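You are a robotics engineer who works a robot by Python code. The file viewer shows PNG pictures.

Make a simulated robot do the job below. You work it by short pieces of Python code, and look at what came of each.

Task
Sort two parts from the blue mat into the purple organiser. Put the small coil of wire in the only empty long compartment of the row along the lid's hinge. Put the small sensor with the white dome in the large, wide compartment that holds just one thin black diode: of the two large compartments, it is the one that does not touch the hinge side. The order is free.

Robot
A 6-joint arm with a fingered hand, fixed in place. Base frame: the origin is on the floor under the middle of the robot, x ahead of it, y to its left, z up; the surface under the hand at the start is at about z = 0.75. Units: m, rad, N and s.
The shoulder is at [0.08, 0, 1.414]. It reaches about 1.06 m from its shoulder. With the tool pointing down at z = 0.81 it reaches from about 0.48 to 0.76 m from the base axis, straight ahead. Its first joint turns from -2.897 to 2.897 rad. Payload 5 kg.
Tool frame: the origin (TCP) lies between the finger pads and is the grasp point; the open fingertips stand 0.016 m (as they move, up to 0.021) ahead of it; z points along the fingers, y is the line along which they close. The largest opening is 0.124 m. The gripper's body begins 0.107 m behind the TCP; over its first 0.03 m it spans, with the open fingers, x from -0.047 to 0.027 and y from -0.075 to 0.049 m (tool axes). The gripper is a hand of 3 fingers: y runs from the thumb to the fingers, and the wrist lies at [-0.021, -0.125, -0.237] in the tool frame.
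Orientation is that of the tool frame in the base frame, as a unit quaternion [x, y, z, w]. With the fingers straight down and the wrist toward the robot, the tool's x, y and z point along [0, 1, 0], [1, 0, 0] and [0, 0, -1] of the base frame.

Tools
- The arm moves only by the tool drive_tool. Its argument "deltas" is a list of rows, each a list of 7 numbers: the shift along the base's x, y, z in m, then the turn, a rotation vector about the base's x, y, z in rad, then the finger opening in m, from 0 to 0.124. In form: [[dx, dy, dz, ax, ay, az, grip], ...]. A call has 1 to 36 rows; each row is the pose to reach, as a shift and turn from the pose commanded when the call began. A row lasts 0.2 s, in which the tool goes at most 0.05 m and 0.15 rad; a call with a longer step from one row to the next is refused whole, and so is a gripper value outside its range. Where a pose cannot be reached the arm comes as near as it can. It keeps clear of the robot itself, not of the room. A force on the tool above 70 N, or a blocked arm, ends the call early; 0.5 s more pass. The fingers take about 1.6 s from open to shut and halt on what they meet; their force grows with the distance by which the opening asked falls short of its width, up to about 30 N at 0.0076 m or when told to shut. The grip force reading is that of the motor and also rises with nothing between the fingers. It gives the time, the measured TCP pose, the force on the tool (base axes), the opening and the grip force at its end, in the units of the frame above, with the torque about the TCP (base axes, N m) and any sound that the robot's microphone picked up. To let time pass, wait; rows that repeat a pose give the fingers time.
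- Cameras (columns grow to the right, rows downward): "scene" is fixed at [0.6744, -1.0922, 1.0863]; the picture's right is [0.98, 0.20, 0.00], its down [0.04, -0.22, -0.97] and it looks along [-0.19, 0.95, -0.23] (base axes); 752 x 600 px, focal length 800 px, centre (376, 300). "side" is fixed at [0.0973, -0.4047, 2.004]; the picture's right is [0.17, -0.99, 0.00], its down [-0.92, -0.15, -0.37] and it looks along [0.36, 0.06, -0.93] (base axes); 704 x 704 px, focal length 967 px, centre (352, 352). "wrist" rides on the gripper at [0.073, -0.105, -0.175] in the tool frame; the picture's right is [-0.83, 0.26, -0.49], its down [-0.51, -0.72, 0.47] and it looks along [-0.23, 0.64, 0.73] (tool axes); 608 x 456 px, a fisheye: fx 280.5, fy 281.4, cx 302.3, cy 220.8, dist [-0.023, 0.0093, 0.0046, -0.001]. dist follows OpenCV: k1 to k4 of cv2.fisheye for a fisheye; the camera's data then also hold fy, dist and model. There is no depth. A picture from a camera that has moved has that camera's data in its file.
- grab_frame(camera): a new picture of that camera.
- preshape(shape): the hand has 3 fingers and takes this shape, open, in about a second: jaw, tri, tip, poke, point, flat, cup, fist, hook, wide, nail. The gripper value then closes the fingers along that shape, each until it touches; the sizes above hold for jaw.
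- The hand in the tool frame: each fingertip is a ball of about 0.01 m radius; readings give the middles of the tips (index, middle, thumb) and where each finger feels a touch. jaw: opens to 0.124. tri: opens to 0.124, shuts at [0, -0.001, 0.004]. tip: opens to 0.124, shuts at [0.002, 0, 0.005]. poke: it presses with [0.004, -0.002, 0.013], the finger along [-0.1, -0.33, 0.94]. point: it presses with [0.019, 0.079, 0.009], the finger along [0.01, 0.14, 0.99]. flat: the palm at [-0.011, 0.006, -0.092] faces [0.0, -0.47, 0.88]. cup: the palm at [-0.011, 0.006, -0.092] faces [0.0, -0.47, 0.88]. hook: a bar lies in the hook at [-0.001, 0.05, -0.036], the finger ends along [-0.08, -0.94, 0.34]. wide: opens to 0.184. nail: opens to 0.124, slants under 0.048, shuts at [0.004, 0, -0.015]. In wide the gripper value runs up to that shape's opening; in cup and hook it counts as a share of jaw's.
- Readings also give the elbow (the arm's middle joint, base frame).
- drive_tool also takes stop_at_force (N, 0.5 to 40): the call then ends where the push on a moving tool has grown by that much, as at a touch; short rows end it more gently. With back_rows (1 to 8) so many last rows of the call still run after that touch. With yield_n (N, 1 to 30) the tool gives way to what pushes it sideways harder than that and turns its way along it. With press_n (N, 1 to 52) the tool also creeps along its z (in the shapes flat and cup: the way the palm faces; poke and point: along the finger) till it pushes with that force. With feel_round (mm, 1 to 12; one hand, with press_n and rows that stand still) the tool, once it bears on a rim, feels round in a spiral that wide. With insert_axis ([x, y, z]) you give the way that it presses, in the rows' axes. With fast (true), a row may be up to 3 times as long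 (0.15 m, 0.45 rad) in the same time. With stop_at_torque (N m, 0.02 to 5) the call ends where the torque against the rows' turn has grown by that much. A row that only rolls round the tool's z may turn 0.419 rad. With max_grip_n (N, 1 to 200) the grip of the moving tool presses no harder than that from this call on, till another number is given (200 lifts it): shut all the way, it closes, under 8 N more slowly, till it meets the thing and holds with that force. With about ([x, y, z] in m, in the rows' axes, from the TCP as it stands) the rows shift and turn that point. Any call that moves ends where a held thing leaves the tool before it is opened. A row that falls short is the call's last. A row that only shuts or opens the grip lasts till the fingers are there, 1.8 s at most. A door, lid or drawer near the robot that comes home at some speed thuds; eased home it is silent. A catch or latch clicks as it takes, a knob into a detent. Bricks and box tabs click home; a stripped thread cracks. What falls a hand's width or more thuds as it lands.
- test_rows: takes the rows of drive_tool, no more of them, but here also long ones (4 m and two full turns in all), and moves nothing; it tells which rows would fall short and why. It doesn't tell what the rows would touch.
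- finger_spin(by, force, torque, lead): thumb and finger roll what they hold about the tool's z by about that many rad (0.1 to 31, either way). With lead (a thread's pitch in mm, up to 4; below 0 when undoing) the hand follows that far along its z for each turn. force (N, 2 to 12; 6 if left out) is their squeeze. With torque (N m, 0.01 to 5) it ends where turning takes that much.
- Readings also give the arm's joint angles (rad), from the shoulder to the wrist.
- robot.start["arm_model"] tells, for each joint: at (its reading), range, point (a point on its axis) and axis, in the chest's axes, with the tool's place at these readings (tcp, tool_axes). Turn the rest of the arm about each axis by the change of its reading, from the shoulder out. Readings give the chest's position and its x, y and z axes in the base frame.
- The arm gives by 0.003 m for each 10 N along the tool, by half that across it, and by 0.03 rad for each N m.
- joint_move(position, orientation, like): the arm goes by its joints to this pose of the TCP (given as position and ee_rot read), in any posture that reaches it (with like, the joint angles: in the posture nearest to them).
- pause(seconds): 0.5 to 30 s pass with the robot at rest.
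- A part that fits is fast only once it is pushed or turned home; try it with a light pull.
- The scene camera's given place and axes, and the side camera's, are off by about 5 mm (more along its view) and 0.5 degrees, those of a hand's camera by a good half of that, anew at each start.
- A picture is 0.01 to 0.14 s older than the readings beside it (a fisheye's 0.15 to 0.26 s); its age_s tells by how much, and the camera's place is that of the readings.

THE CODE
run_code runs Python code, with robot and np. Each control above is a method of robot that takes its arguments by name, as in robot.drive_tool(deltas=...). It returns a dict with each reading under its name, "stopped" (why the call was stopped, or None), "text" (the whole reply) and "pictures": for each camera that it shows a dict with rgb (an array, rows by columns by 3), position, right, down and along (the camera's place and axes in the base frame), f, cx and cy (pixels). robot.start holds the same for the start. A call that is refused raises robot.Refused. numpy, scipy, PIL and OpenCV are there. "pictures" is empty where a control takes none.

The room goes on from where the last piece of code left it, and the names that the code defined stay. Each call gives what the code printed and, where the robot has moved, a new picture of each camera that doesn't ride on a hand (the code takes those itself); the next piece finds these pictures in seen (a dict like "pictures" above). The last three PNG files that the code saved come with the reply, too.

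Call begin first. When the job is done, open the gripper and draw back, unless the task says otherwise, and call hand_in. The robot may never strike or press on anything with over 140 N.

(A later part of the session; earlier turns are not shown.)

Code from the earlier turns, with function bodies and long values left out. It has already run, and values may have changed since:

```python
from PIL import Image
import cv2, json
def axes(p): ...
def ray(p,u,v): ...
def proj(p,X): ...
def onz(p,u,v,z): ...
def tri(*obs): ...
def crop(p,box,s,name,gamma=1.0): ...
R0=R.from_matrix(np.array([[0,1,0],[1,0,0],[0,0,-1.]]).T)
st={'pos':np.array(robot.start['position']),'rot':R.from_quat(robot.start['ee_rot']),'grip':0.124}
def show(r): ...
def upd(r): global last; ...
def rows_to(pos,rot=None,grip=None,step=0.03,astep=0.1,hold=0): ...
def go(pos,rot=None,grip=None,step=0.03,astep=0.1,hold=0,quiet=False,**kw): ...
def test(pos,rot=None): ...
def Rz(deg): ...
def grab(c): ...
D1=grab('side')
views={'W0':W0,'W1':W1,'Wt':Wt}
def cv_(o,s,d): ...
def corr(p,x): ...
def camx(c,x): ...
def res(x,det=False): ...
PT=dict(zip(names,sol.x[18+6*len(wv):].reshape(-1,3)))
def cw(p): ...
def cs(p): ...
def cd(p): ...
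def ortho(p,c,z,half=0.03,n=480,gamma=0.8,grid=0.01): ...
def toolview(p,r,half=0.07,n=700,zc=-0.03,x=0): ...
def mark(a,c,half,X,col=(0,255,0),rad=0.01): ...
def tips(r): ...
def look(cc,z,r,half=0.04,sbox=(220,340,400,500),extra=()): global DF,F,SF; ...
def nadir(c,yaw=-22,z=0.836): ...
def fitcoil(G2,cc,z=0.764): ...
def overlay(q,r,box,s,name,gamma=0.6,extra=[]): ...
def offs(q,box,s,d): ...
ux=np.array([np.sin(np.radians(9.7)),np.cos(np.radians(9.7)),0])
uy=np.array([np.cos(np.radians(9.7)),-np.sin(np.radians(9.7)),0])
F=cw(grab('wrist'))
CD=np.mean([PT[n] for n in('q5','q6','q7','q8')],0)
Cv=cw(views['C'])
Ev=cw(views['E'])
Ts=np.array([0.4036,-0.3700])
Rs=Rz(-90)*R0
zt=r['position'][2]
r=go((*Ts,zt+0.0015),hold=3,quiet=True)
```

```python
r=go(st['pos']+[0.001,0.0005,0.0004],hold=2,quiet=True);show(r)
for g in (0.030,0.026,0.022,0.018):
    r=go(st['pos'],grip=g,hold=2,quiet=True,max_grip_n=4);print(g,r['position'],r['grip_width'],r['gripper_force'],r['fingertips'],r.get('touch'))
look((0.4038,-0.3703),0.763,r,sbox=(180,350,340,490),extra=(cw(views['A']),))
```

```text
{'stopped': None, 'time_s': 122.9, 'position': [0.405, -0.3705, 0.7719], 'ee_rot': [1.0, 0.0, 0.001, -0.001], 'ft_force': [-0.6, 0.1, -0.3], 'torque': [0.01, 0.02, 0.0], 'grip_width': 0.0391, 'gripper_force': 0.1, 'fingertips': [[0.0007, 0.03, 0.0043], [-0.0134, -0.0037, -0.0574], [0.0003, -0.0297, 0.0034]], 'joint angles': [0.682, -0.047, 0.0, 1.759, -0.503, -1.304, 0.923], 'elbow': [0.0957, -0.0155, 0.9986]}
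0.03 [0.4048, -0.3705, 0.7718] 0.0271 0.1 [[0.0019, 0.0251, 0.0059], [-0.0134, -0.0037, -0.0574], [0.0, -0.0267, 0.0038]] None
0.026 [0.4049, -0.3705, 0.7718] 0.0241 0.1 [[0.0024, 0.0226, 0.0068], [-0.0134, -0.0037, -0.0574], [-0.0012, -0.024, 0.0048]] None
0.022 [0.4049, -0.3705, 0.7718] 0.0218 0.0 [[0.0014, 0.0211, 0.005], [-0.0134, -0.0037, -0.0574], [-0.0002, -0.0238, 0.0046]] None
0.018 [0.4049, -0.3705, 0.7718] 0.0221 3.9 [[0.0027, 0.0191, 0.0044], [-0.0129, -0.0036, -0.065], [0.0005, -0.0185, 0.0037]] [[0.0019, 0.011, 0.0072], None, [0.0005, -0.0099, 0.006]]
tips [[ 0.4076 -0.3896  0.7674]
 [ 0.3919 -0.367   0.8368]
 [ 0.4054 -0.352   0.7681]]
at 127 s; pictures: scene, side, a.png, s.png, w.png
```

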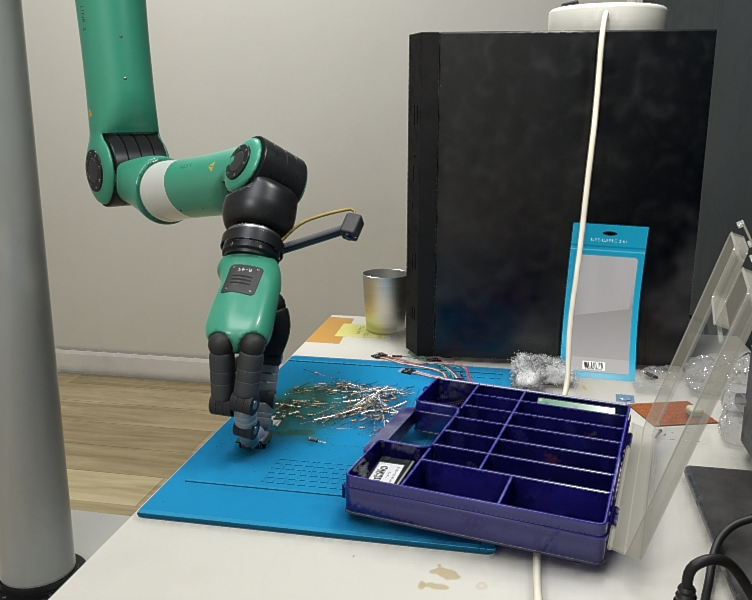

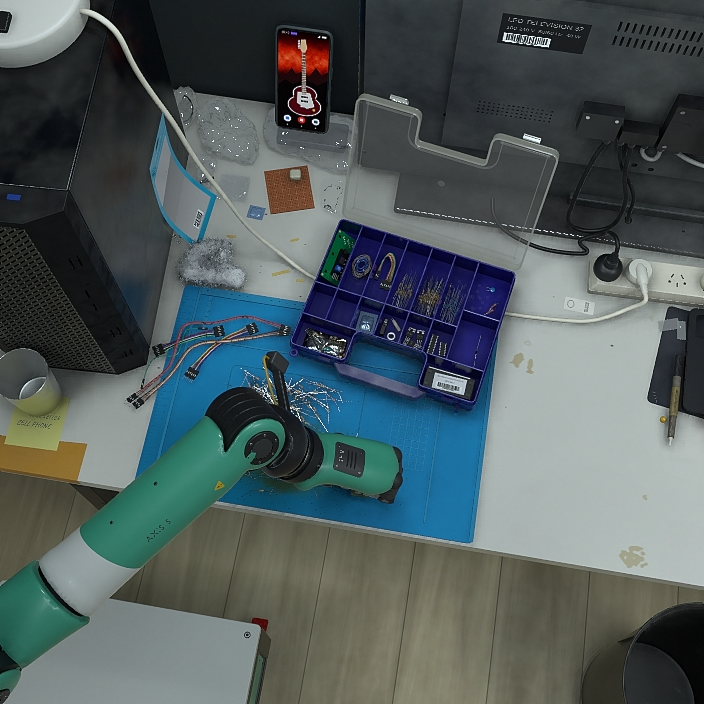

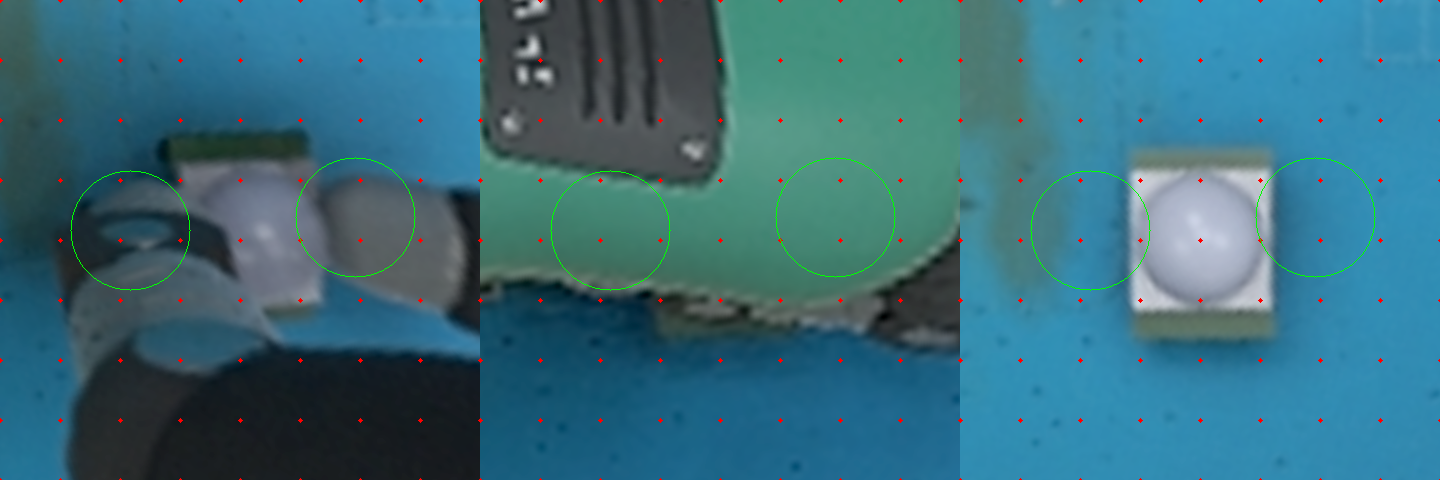

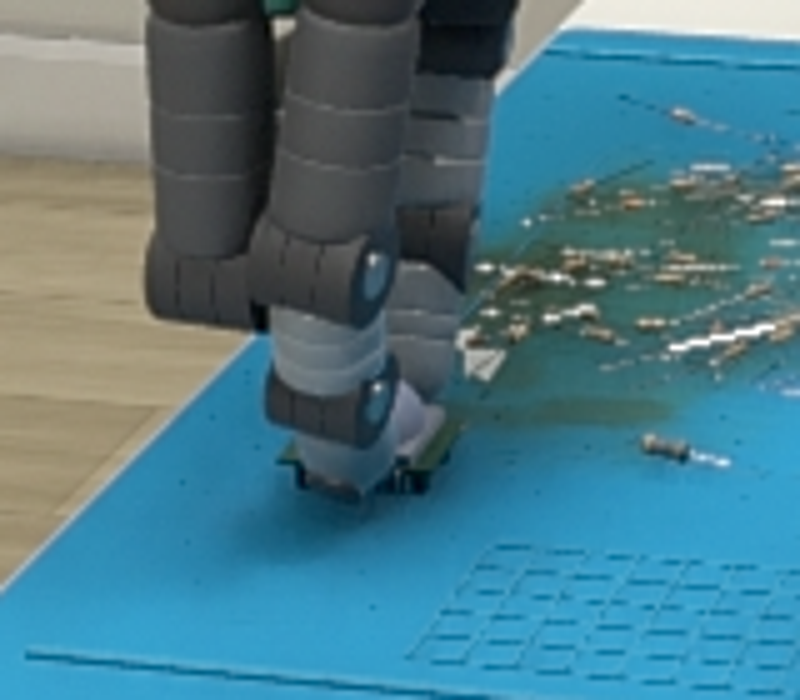

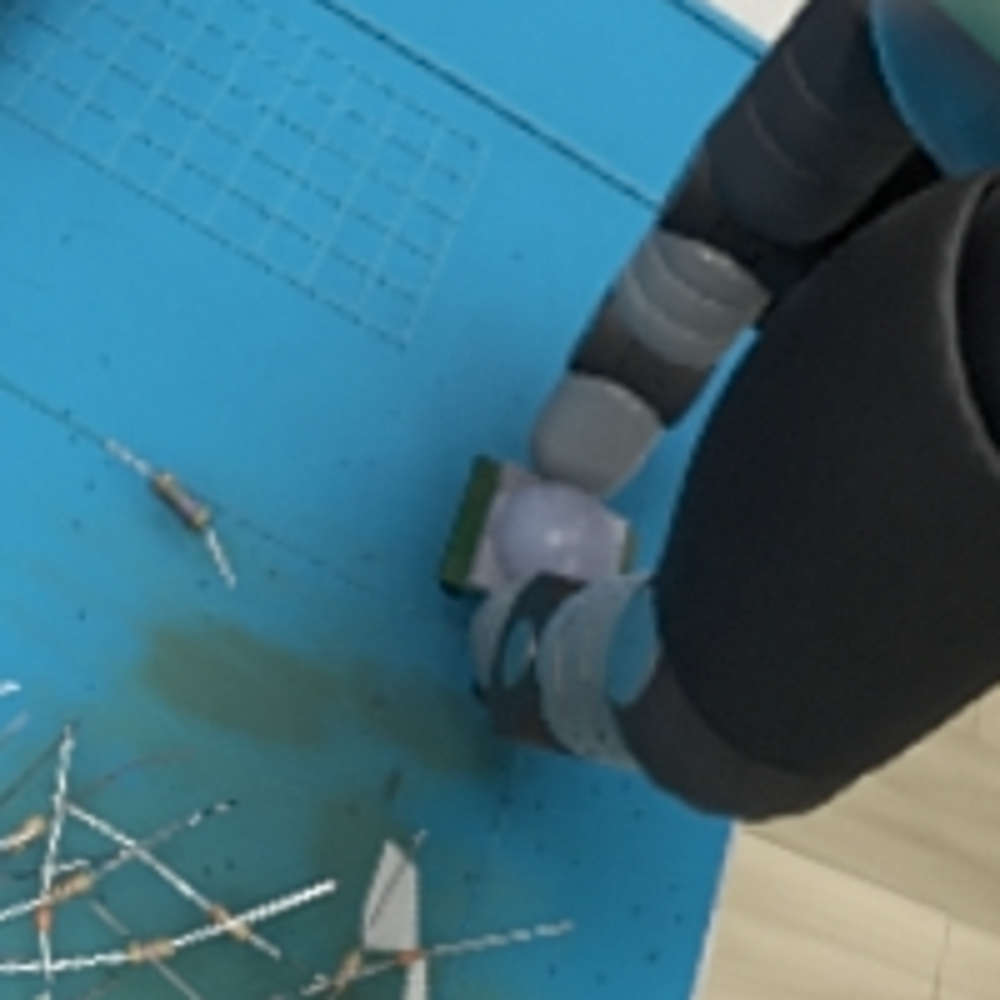

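```python
Fa=F
r=go(st['pos']+[0,0,0.010],step=0.003,hold=3,quiet=True);show(r);print(r.get('touch'))
Fb=cw(grab('wrist'))
r=robot.pause(seconds=6);upd(r);show(r);print(r.get('touch'))
Fc=cw(grab('wrist'));SF=cs(grab('scene'))
Image.fromarray(np.hstack([cv2.resize(q['rgb'][240:320,265:345],(480,480),interpolation=cv2.INTER_CUBIC) for q in (Fa,Fb,Fc)])).save('a.png')
crop(SF,(200,370,320,470),7,'s.png',0.8)
```

```text
{'stopped': None, 'time_s': 128.7, 'position': [0.4034, -0.3698, 0.7817], 'ee_rot': [1.0, 0.0, 0.001, -0.001], 'ft_force': [0.5, -0.1, -0.2], 'torque': [-0.02, -0.02, 0.0], 'grip_width': 0.0218, 'gripper_force': 3.8, 'fingertips': [[0.0027, 0.0191, 0.0044], [-0.0128, -0.0035, -0.0656], [0.0005, -0.0185, 0.0037]], 'joint angles': [0.682, -0.047, 0.0, 1.784, -0.499, -1.326, 0.909], 'elbow': [0.0957, -0.0155, 0.9986]}
[[0.0009, 0.012, 0.0064], None, [0.0003, -0.0108, 0.0053]]
{'stopped': None, 'time_s': 134.7, 'position': [0.4034, -0.3698, 0.7817], 'ee_rot': [1.0, 0.0, 0.001, -0.001], 'ft_force': [0.0, -0.2, -0.3], 'torque': [-0.01, -0.01, 0.01], 'grip_width': 0.0202, 'gripper_force': 4.5, 'fingertips': [[0.0027, 0.0191, 0.0044], [-0.0132, -0.0042, -0.0669], [-0.0002, -0.018, 0.0035]], 'joint angles': [0.682, -0.047, 0.0, 1.784, -0.499, -1.326, 0.909], 'elbow': [0.0957, -0.0155, 0.9986]}
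[[0.0008, 0.0116, 0.0074], None, [0.0002, -0.0104, 0.0066]]
at 135 s; pictures: scene, side, a.png, s.png
```

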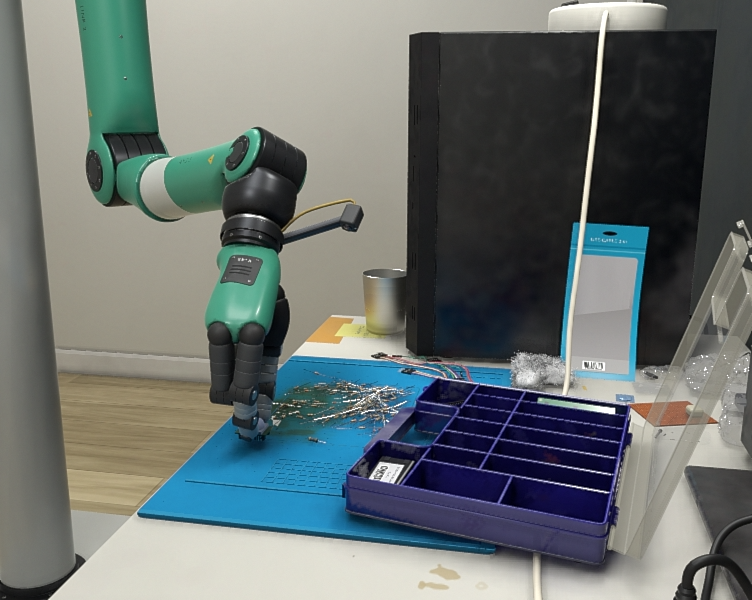

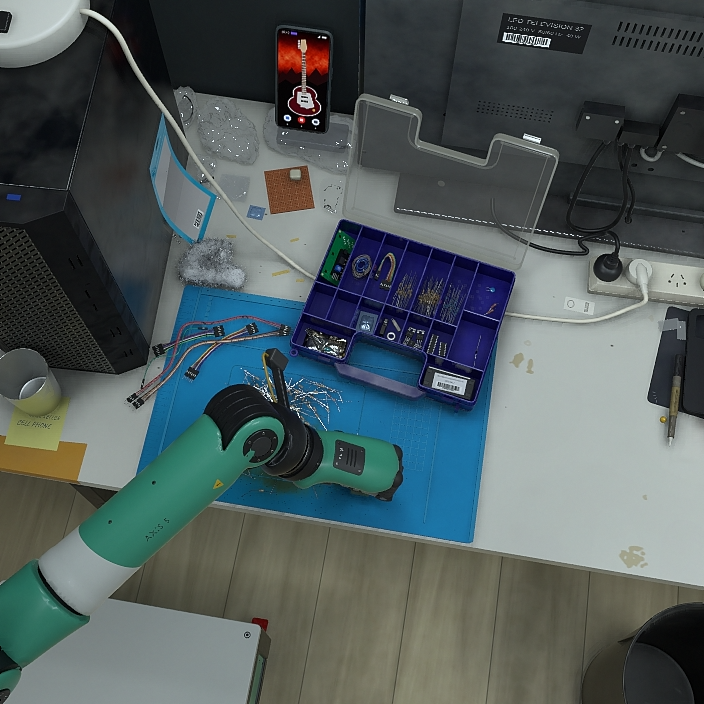

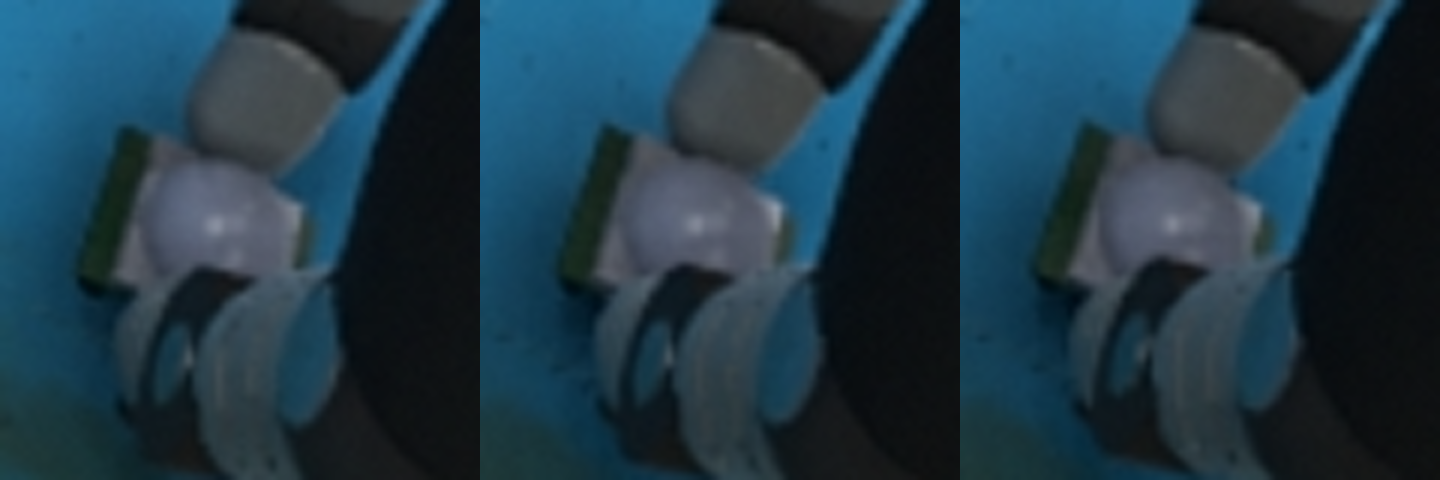

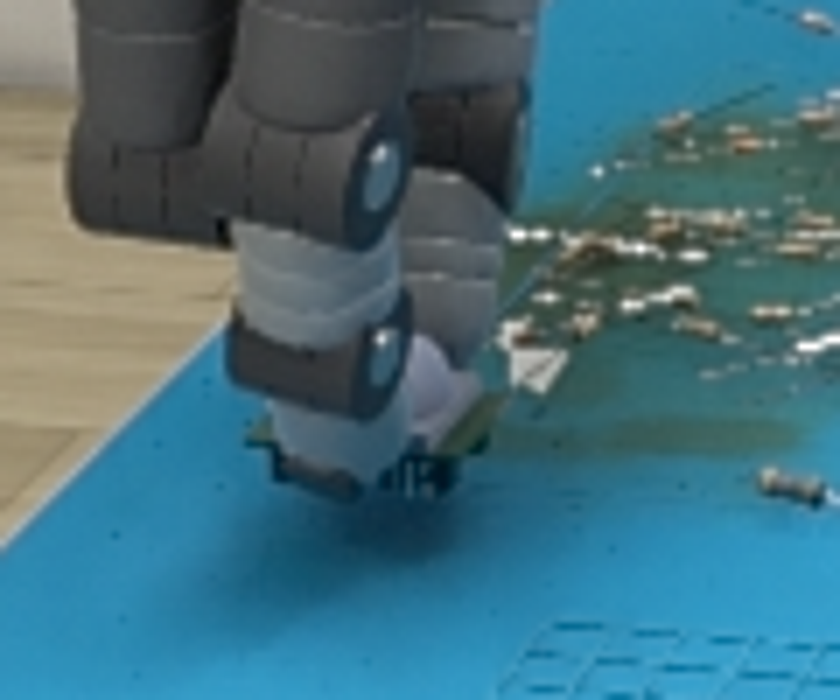

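```python
r=go((0.425,-0.39,0.83),step=0.012,quiet=True)
tg=CD+0.005*ux-0.0015*uy;print(tg)
r=go((tg[0],tg[1],0.83),Rz(-9.7)*R0,step=0.02,astep=0.08,hold=2,quiet=True);show(r);print(r.get('touch'))
r=go((tg[0],tg[1],0.815),Rz(-9.7)*R0,step=0.005,hold=4,quiet=True,stop_at_force=2);show(r);print(r.get('touch'))
F=cw(grab('wrist'));SF=cs(grab('scene'))
overlay(F,r,(170,170,390,380),5,'w.png');overlay(SF,r,(360,340,580,530),5,'s.png')
```

```text
[ 0.6178 -0.4828  0.7917]
{'stopped': None, 'time_s': 140.3, 'position': [0.6172, -0.4819, 0.8308], 'ee_rot': [0.763, 0.646, 0.001, 0.0], 'ft_force': [-0.4, 0.9, 0.5], 'torque': [0.02, 0.0, 0.0], 'grip_width': 0.0202, 'gripper_force': 4.2, 'fingertips': [[0.0027, 0.0191, 0.0044], [-0.0132, -0.0042, -0.0669], [-0.0002, -0.018, 0.0035]], 'joint angles': [0.866, 0.592, 0.0, 1.025, 0.443, -1.134, -0.791], 'elbow': [0.2525, -0.201, 1.0911]}
[[0.0003, 0.0117, 0.008], None, [0.0002, -0.0086, 0.0069]]
{'stopped': None, 'time_s': 142.1, 'position': [0.6184, -0.4837, 0.8145], 'ee_rot': [0.764, 0.646, 0.002, 0.0], 'ft_force': [0.6, -0.2, -1.0], 'torque': [0.01, 0.01, 0.0], 'grip_width': 0.0202, 'gripper_force': 4.5, 'fingertips': [[0.0027, 0.0191, 0.0044], [-0.0132, -0.0042, -0.0669], [-0.0002, -0.018, 0.0035]], 'joint angles': [0.866, 0.6, 0.0, 0.963, 0.456, -1.087, -0.813], 'elbow': [0.2525, -0.204, 1.0962]}
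[[0.0014, 0.0119, 0.0075], None, [0.0005, -0.009, 0.007]]
at 142 s; pictures: scene, side, w.png, s.png
```

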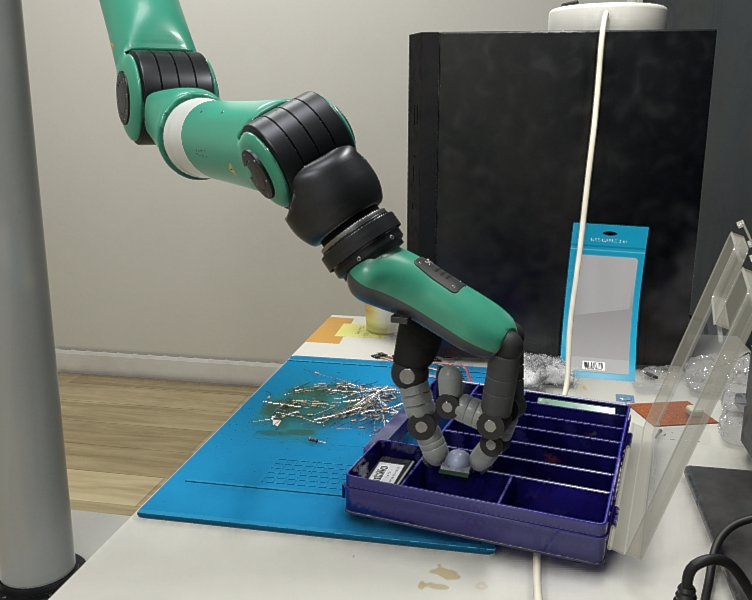

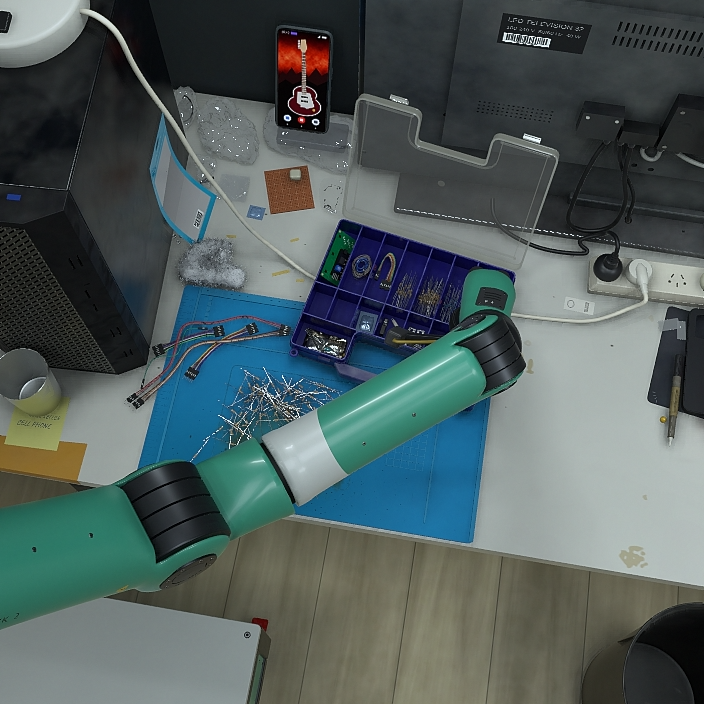

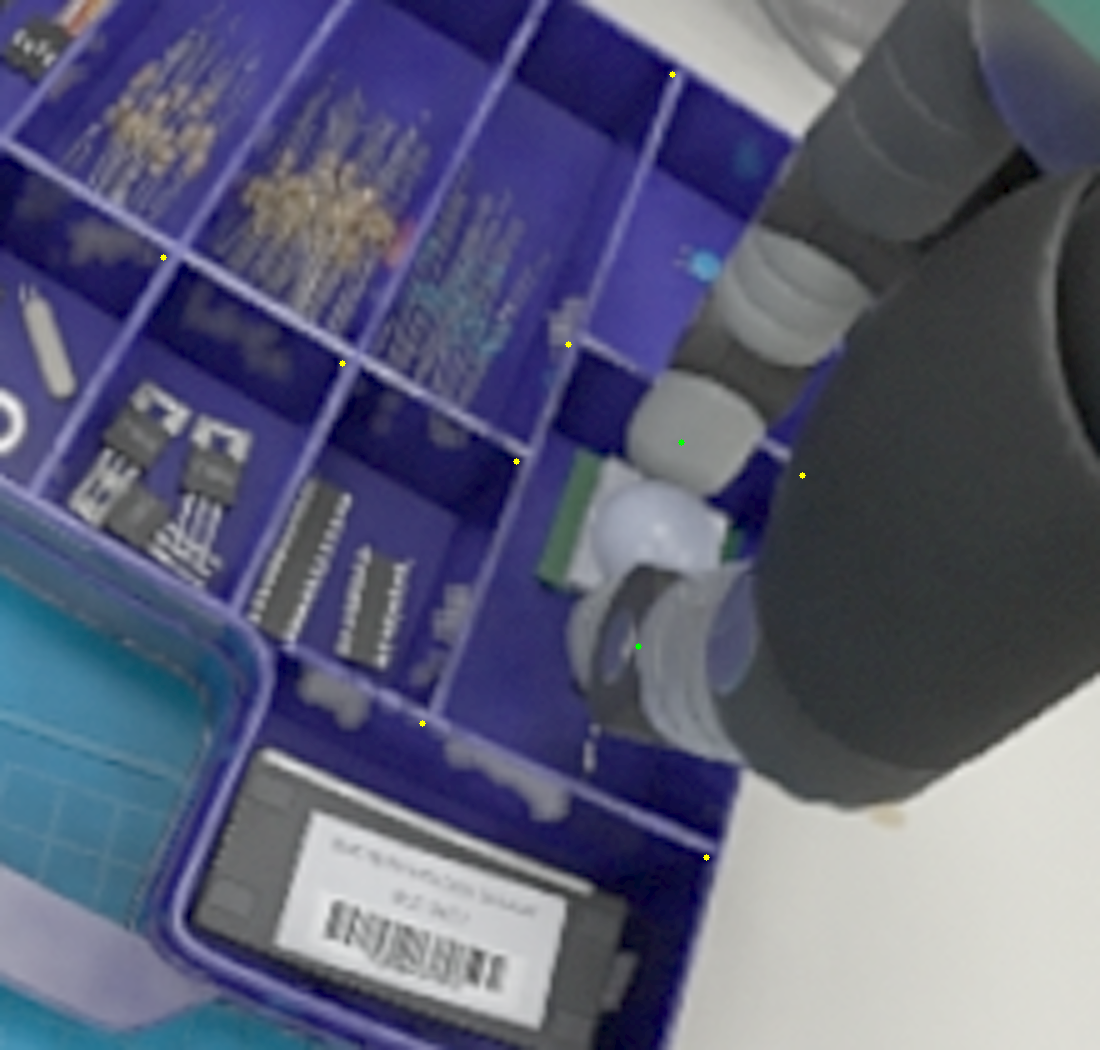

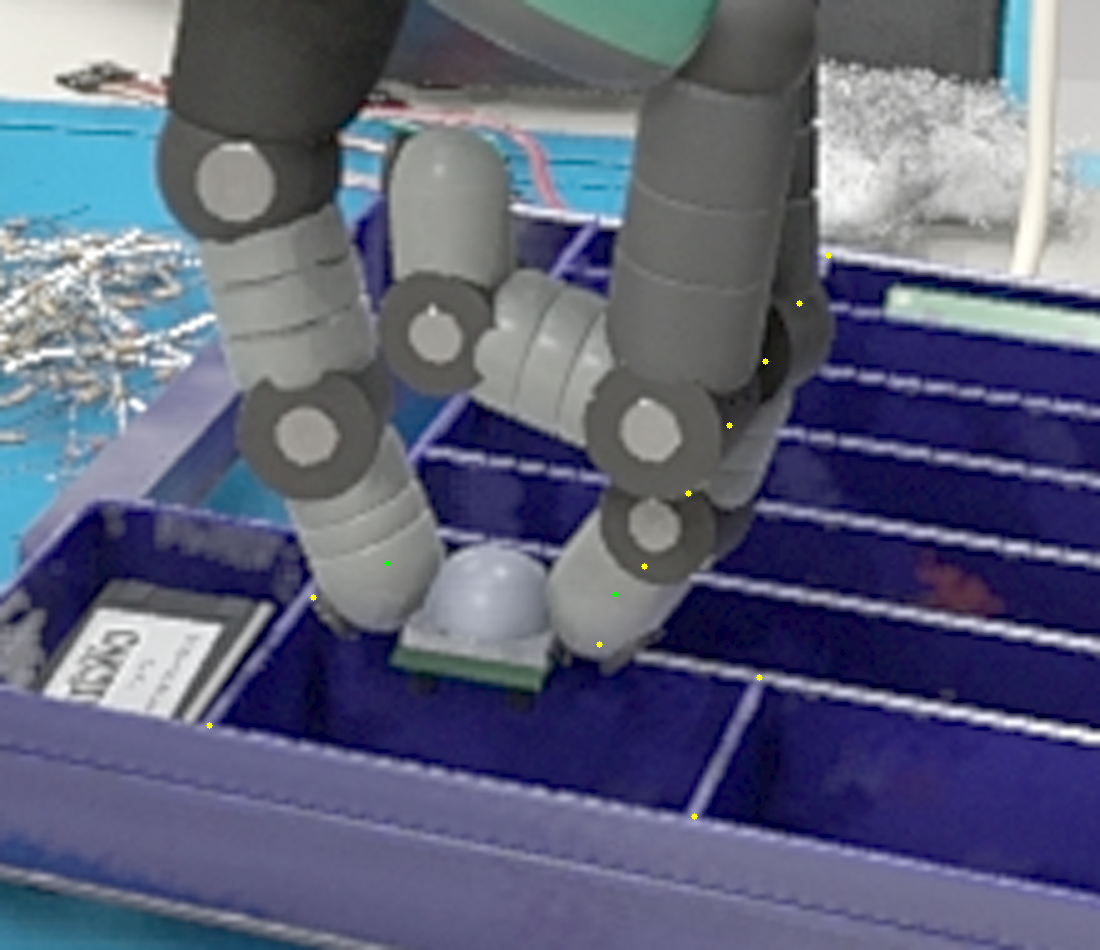

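```python
o=offs(F,(170,170),5,dict(q5=(581,338),q8=(434,717),c6=(530,455),q7=(718,852)));print(o)
zc=r['position'][2]-0.0098
E=np.array([onz(F,170+u/5,170+v/5,zc) for u,v in [(577,450),(540,577)]])
print('pcb edge lat',(E-CD-o)@ux,'along',(E-CD-o)@uy,' tcp lat/along',(st['pos']-CD-o)@ux,(st['pos']-CD-o)@uy)
lat=((E-CD-o)@ux).max()
tg=st['pos']+ux*(0.0215-lat)+uy*(-0.0015-(st['pos']-CD-o/2)@uy);print(tg)
r=go((tg[0],tg[1],0.792),step=0.003,hold=3,quiet=True,stop_at_force=1.5);show(r);print(r.get('touch'))
F=cw(grab('wrist'));SF=cs(grab('scene'))
overlay(F,r,(170,170,390,380),5,'w.png');overlay(SF,r,(360,340,580,530),5,'s.png')
```

```text
[[ 0.0022 -0.0023  0.    ]
 [ 0.0014 -0.0017  0.    ]
 [ 0.0019 -0.0023  0.    ]
 [ 0.0013 -0.0022  0.    ]]
[ 0.0017 -0.0021  0.    ]
pcb edge lat [0.0234 0.022 ] along [ 0.0086 -0.0148]  tcp lat/along 0.006012150315055327 -0.0028406648864816304
[ 0.6184 -0.4856  0.8145]
{'stopped': None, 'time_s': 144.5, 'position': [0.6187, -0.484, 0.7917], 'ee_rot': [0.764, 0.646, 0.002, 0.0], 'ft_force': [-0.9, -0.7, -0.1], 'torque': [-0.02, 0.0, -0.03], 'grip_width': 0.0202, 'gripper_force': 4.4, 'fingertips': [[0.0027, 0.0191, 0.0044], [-0.0132, -0.0042, -0.0669], [-0.0002, -0.018, 0.0035]], 'joint angles': [0.867, 0.618, 0.0, 0.873, 0.475, -1.021, -0.853], 'elbow': [0.2583, -0.2068, 1.0994]}
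[[0.0009, 0.0127, 0.0068], None, [0.0005, -0.0085, 0.0068]]
at 145 s; pictures: scene, side, w.png, s.png
```

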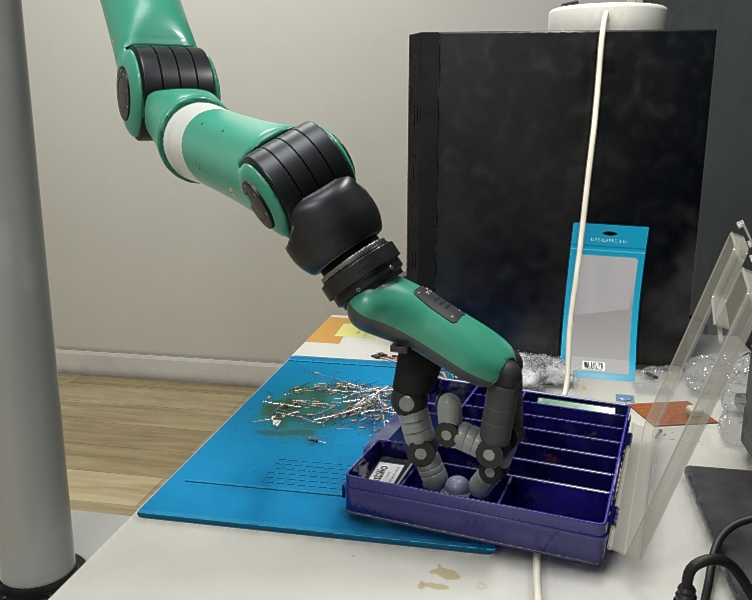

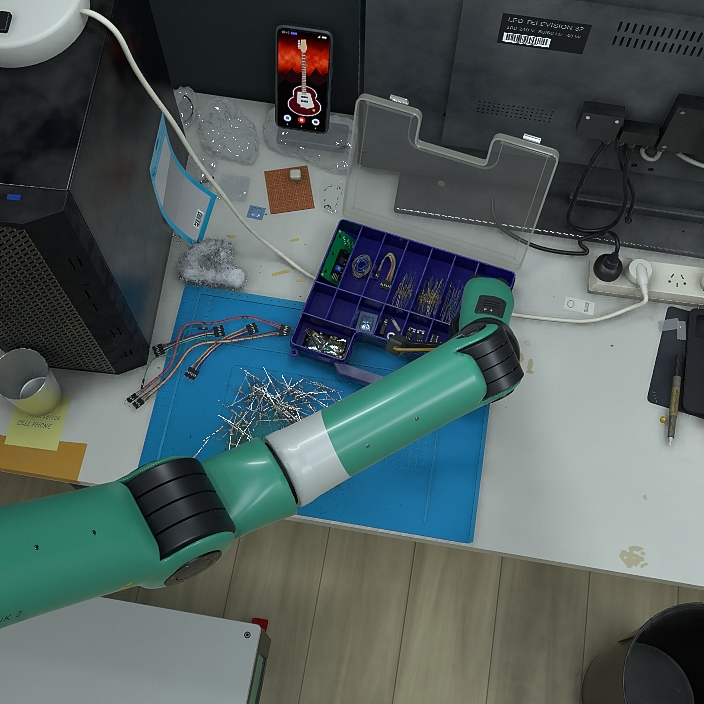

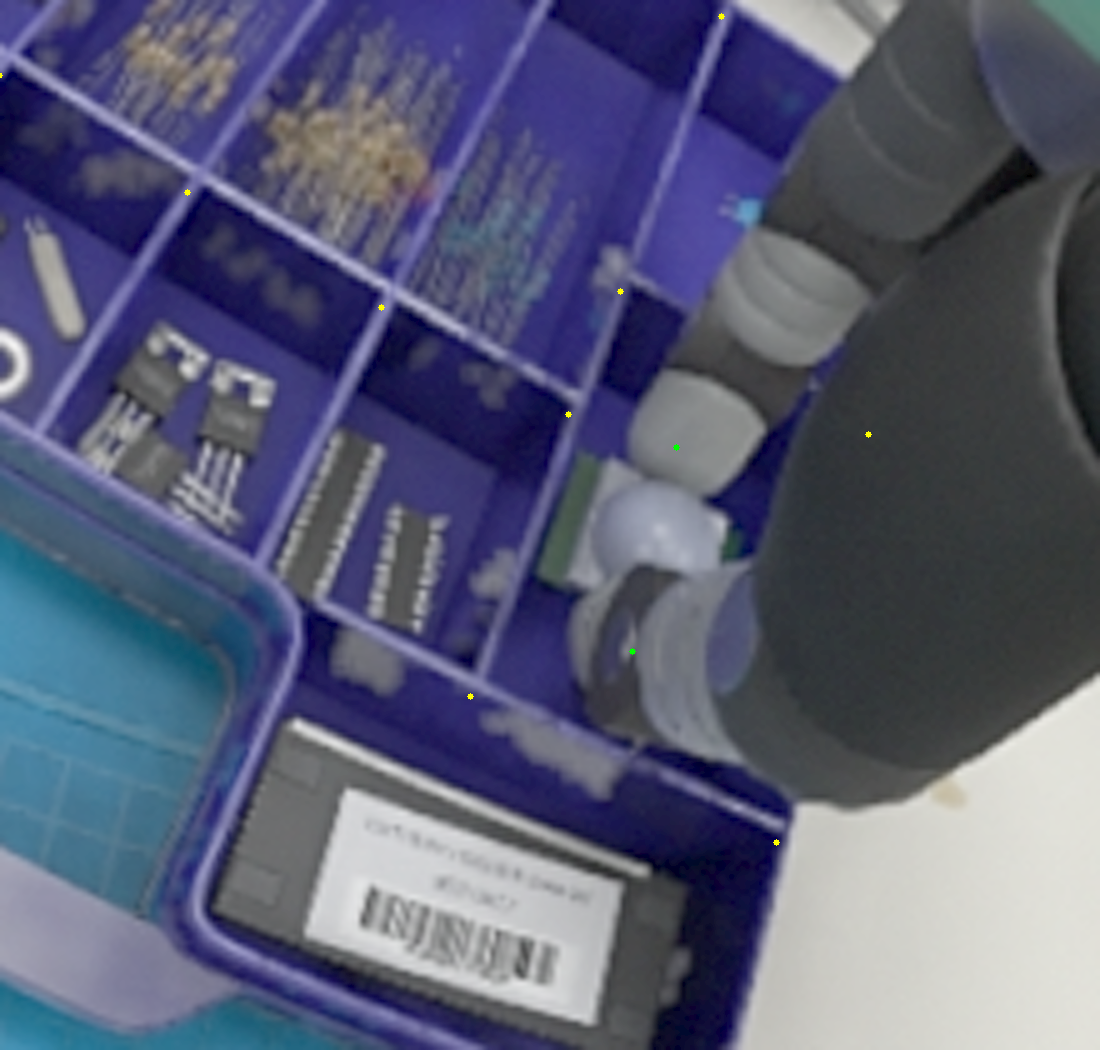

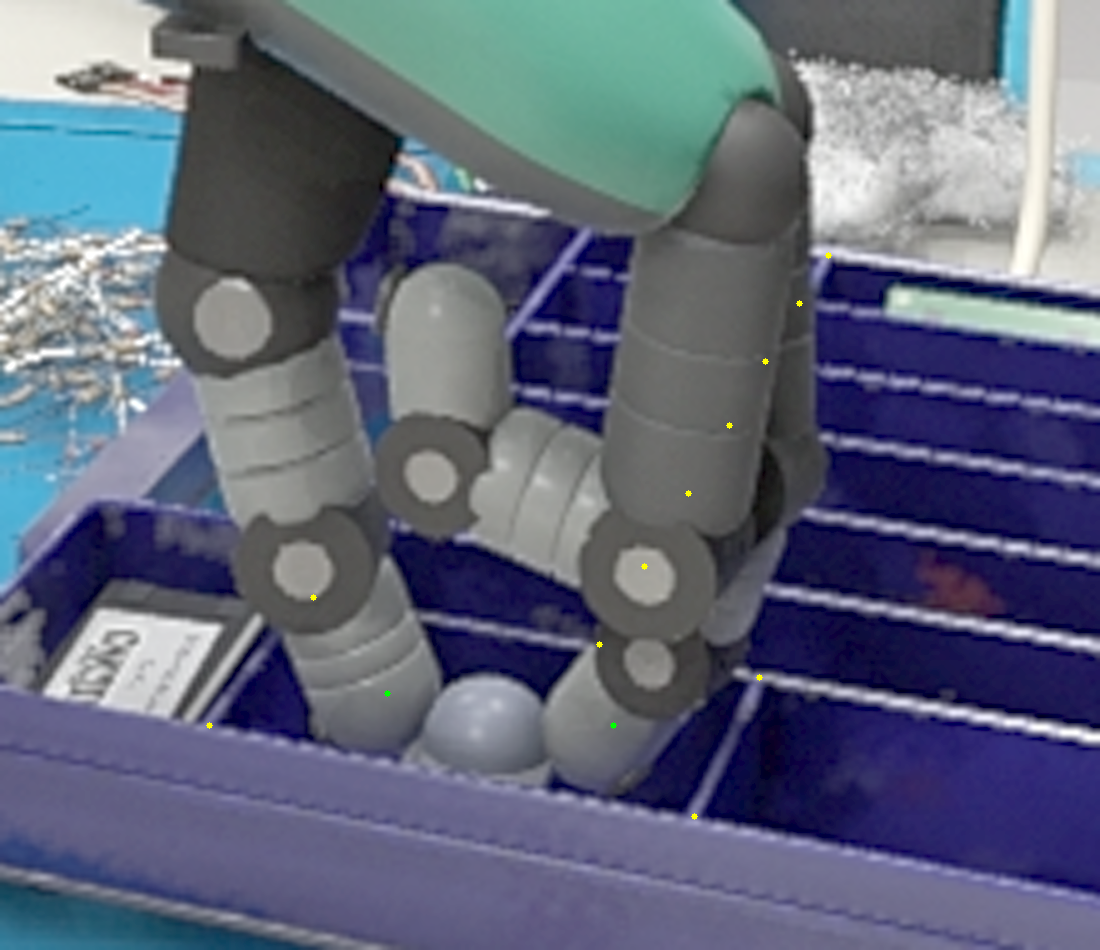

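```python
r=go(st['pos']+0.0008*uy+[0,0,-0.009],step=0.0015,hold=3,quiet=True,stop_at_force=1.5);show(r);print(r.get('touch'))
F=cw(grab('wrist'));SF=cs(grab('scene'))
overlay(F,r,(170,170,390,380),5,'w.png');overlay(SF,r,(360,340,580,530),5,'s.png')
```

```text
{'stopped': "stopped in row 8: the force on the tool changed by as much as was asked; the commanded pose now lies on the row's line, as far along as the tool got", 'time_s': 146.6, 'position': [0.62, -0.4854, 0.7856], 'ee_rot': [0.764, 0.646, 0.002, 0.0], 'ft_force': [0.6, -0.2, 0.2], 'torque': [0.0, -0.01, -0.01], 'grip_width': 0.0203, 'gripper_force': 4.0, 'fingertips': [[0.0027, 0.0191, 0.0044], [-0.0132, -0.0042, -0.0669], [-0.0002, -0.018, 0.0035]], 'joint angles': [0.867, 0.628, 0.0, 0.836, 0.482, -0.997, -0.867], 'elbow': [0.2552, -0.2104, 1.0983]}
[[0.0012, 0.0129, 0.0075], None, [0.0004, -0.0089, 0.0068]]
at 147 s; pictures: scene, side, w.png, s.png
```

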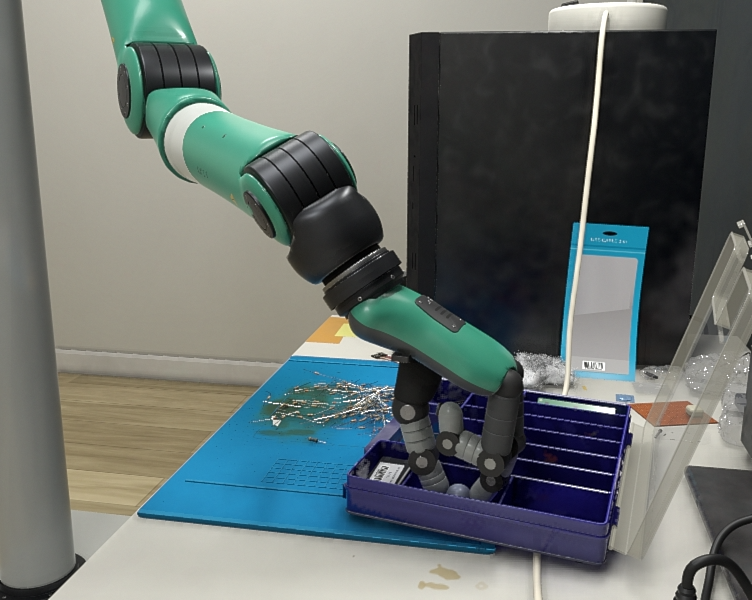

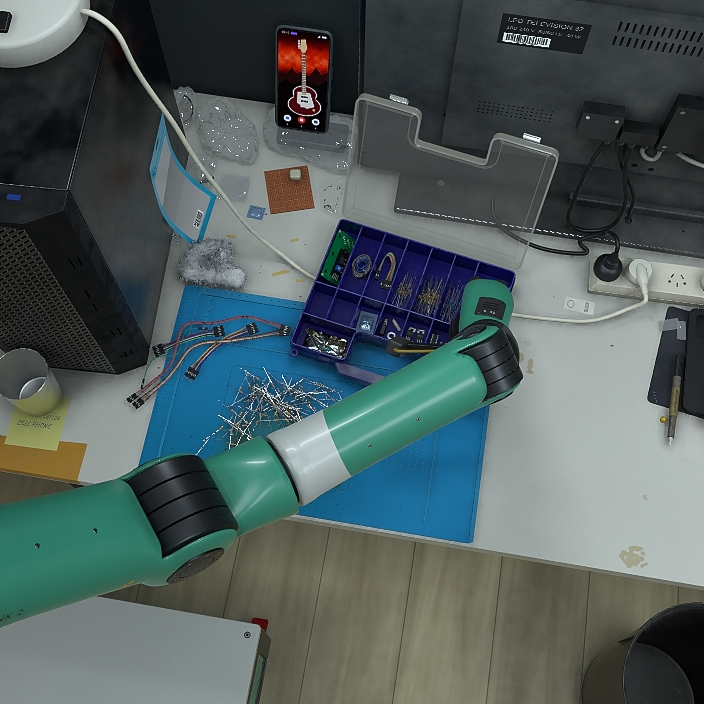

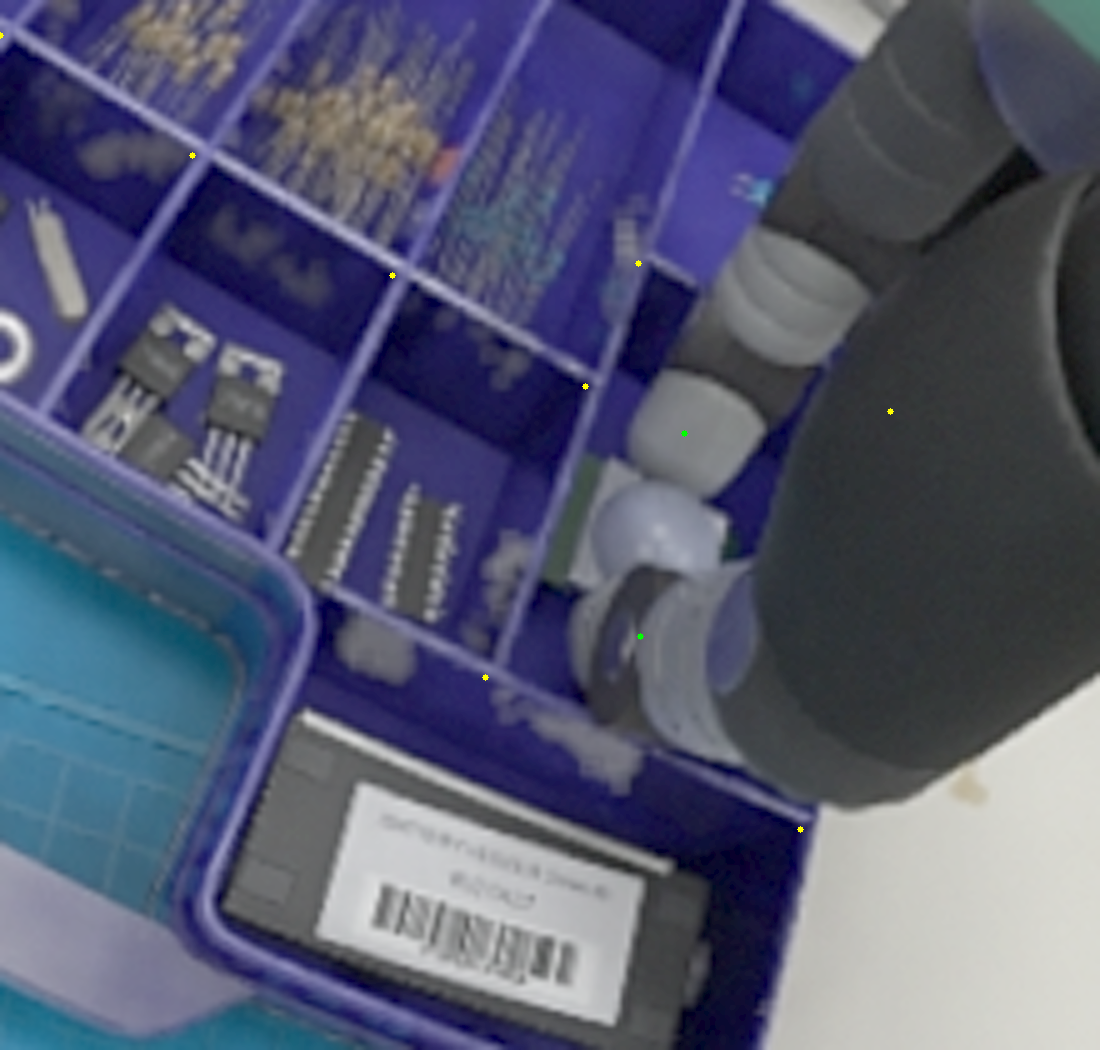

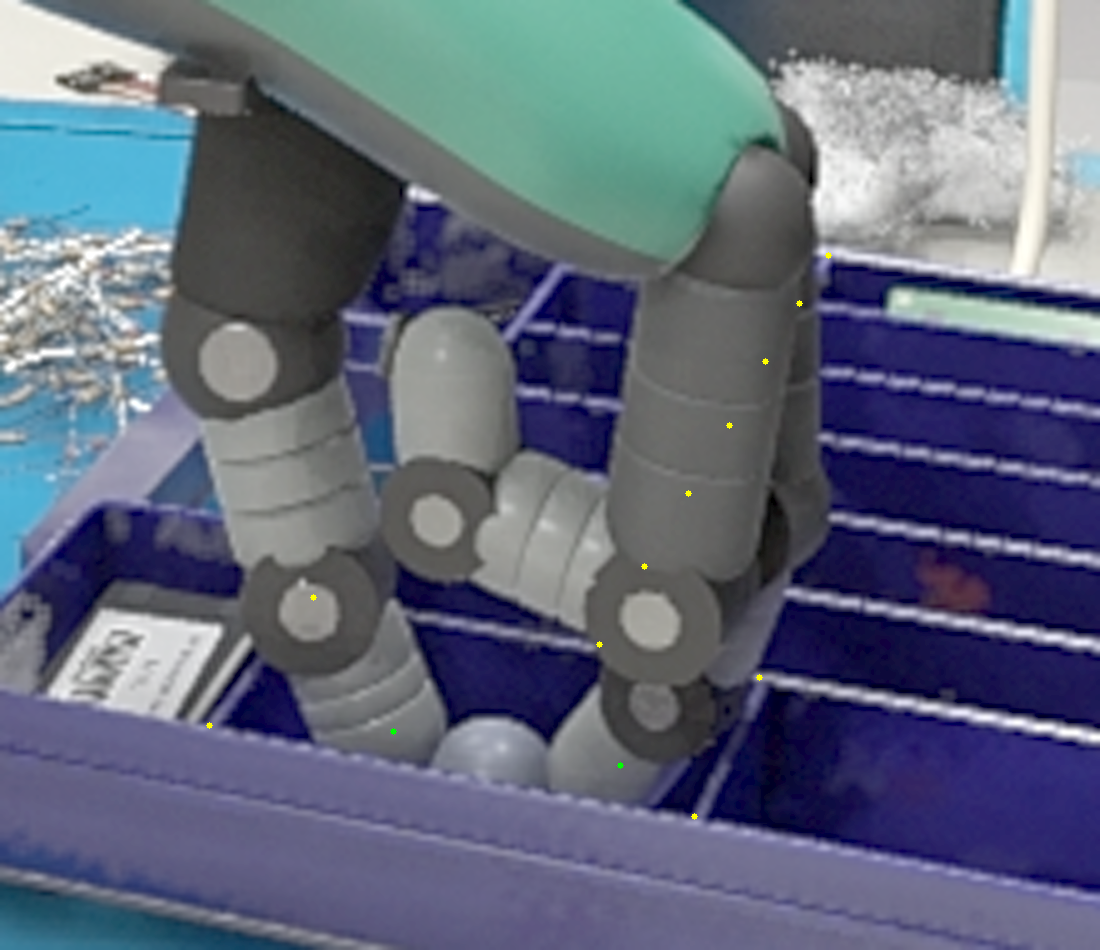

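```python
r=go(st['pos']-0.0018*uy+[0,0,0.0005],hold=2,quiet=True);show(r);print(r.get('touch'))
r=go(st['pos'],grip=0.024,hold=3)
F=cw(grab('wrist'));SF=cs(grab('scene'))
overlay(F,r,(170,170,390,380),5,'w.png');overlay(SF,r,(360,340,580,530),5,'s.png')
```

```text
{'stopped': None, 'time_s': 148.0, 'position': [0.6183, -0.4853, 0.7839], 'ee_rot': [0.764, 0.646, 0.003, 0.0], 'ft_force': [-0.9, -0.2, -0.5], 'torque': [0.01, -0.01, -0.01], 'grip_width': 0.0203, 'gripper_force': 3.8, 'fingertips': [[0.0027, 0.0191, 0.0044], [-0.0132, -0.0042, -0.0669], [-0.0002, -0.018, 0.0035]], 'joint angles': [0.869, 0.625, 0.0, 0.841, 0.482, -1.002, -0.867], 'elbow': [0.2571, -0.2097, 1.0999]}
[[0.0013, 0.0118, 0.007], None, [-0.0006, -0.0088, 0.007]]
time_s: 149.1
position: [0.6187, -0.4854, 0.7842]
ee_rot: [0.764, 0.646, 0.001, 0.0]
ft_force: [0.8, -0.1, 0.1]
mean force: [0.67, -0.07, 0.16]
torque: [0.01, -0.01, -0.01]
grip_width: 0.0225
gripper_force: 0.0
shape: tip
fingertips: [[0.0017, 0.0207, 0.0047], [-0.0132, -0.0042, -0.0669], [-0.0002, -0.0195, 0.0029]]
touch: [-, -, [0.0, -0.0319, -0.0055]]
joint angles: [0.869, 0.627, 0.0, 0.841, 0.482, -1.002, -0.867]
elbow: [0.257, -0.2106, 1.1013]
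joints allow a turn about the tool's z of: [1.745, -0.349]
chest position: [0.0005, -0.001, 1.4137]
chest axes: [[1.0, 0.0, 0.0], [0.0, 1.0, 0.0001], [0.0, -0.0001, 1.0]]
at 149 s; pictures: scene, side, w.png, s.png
```

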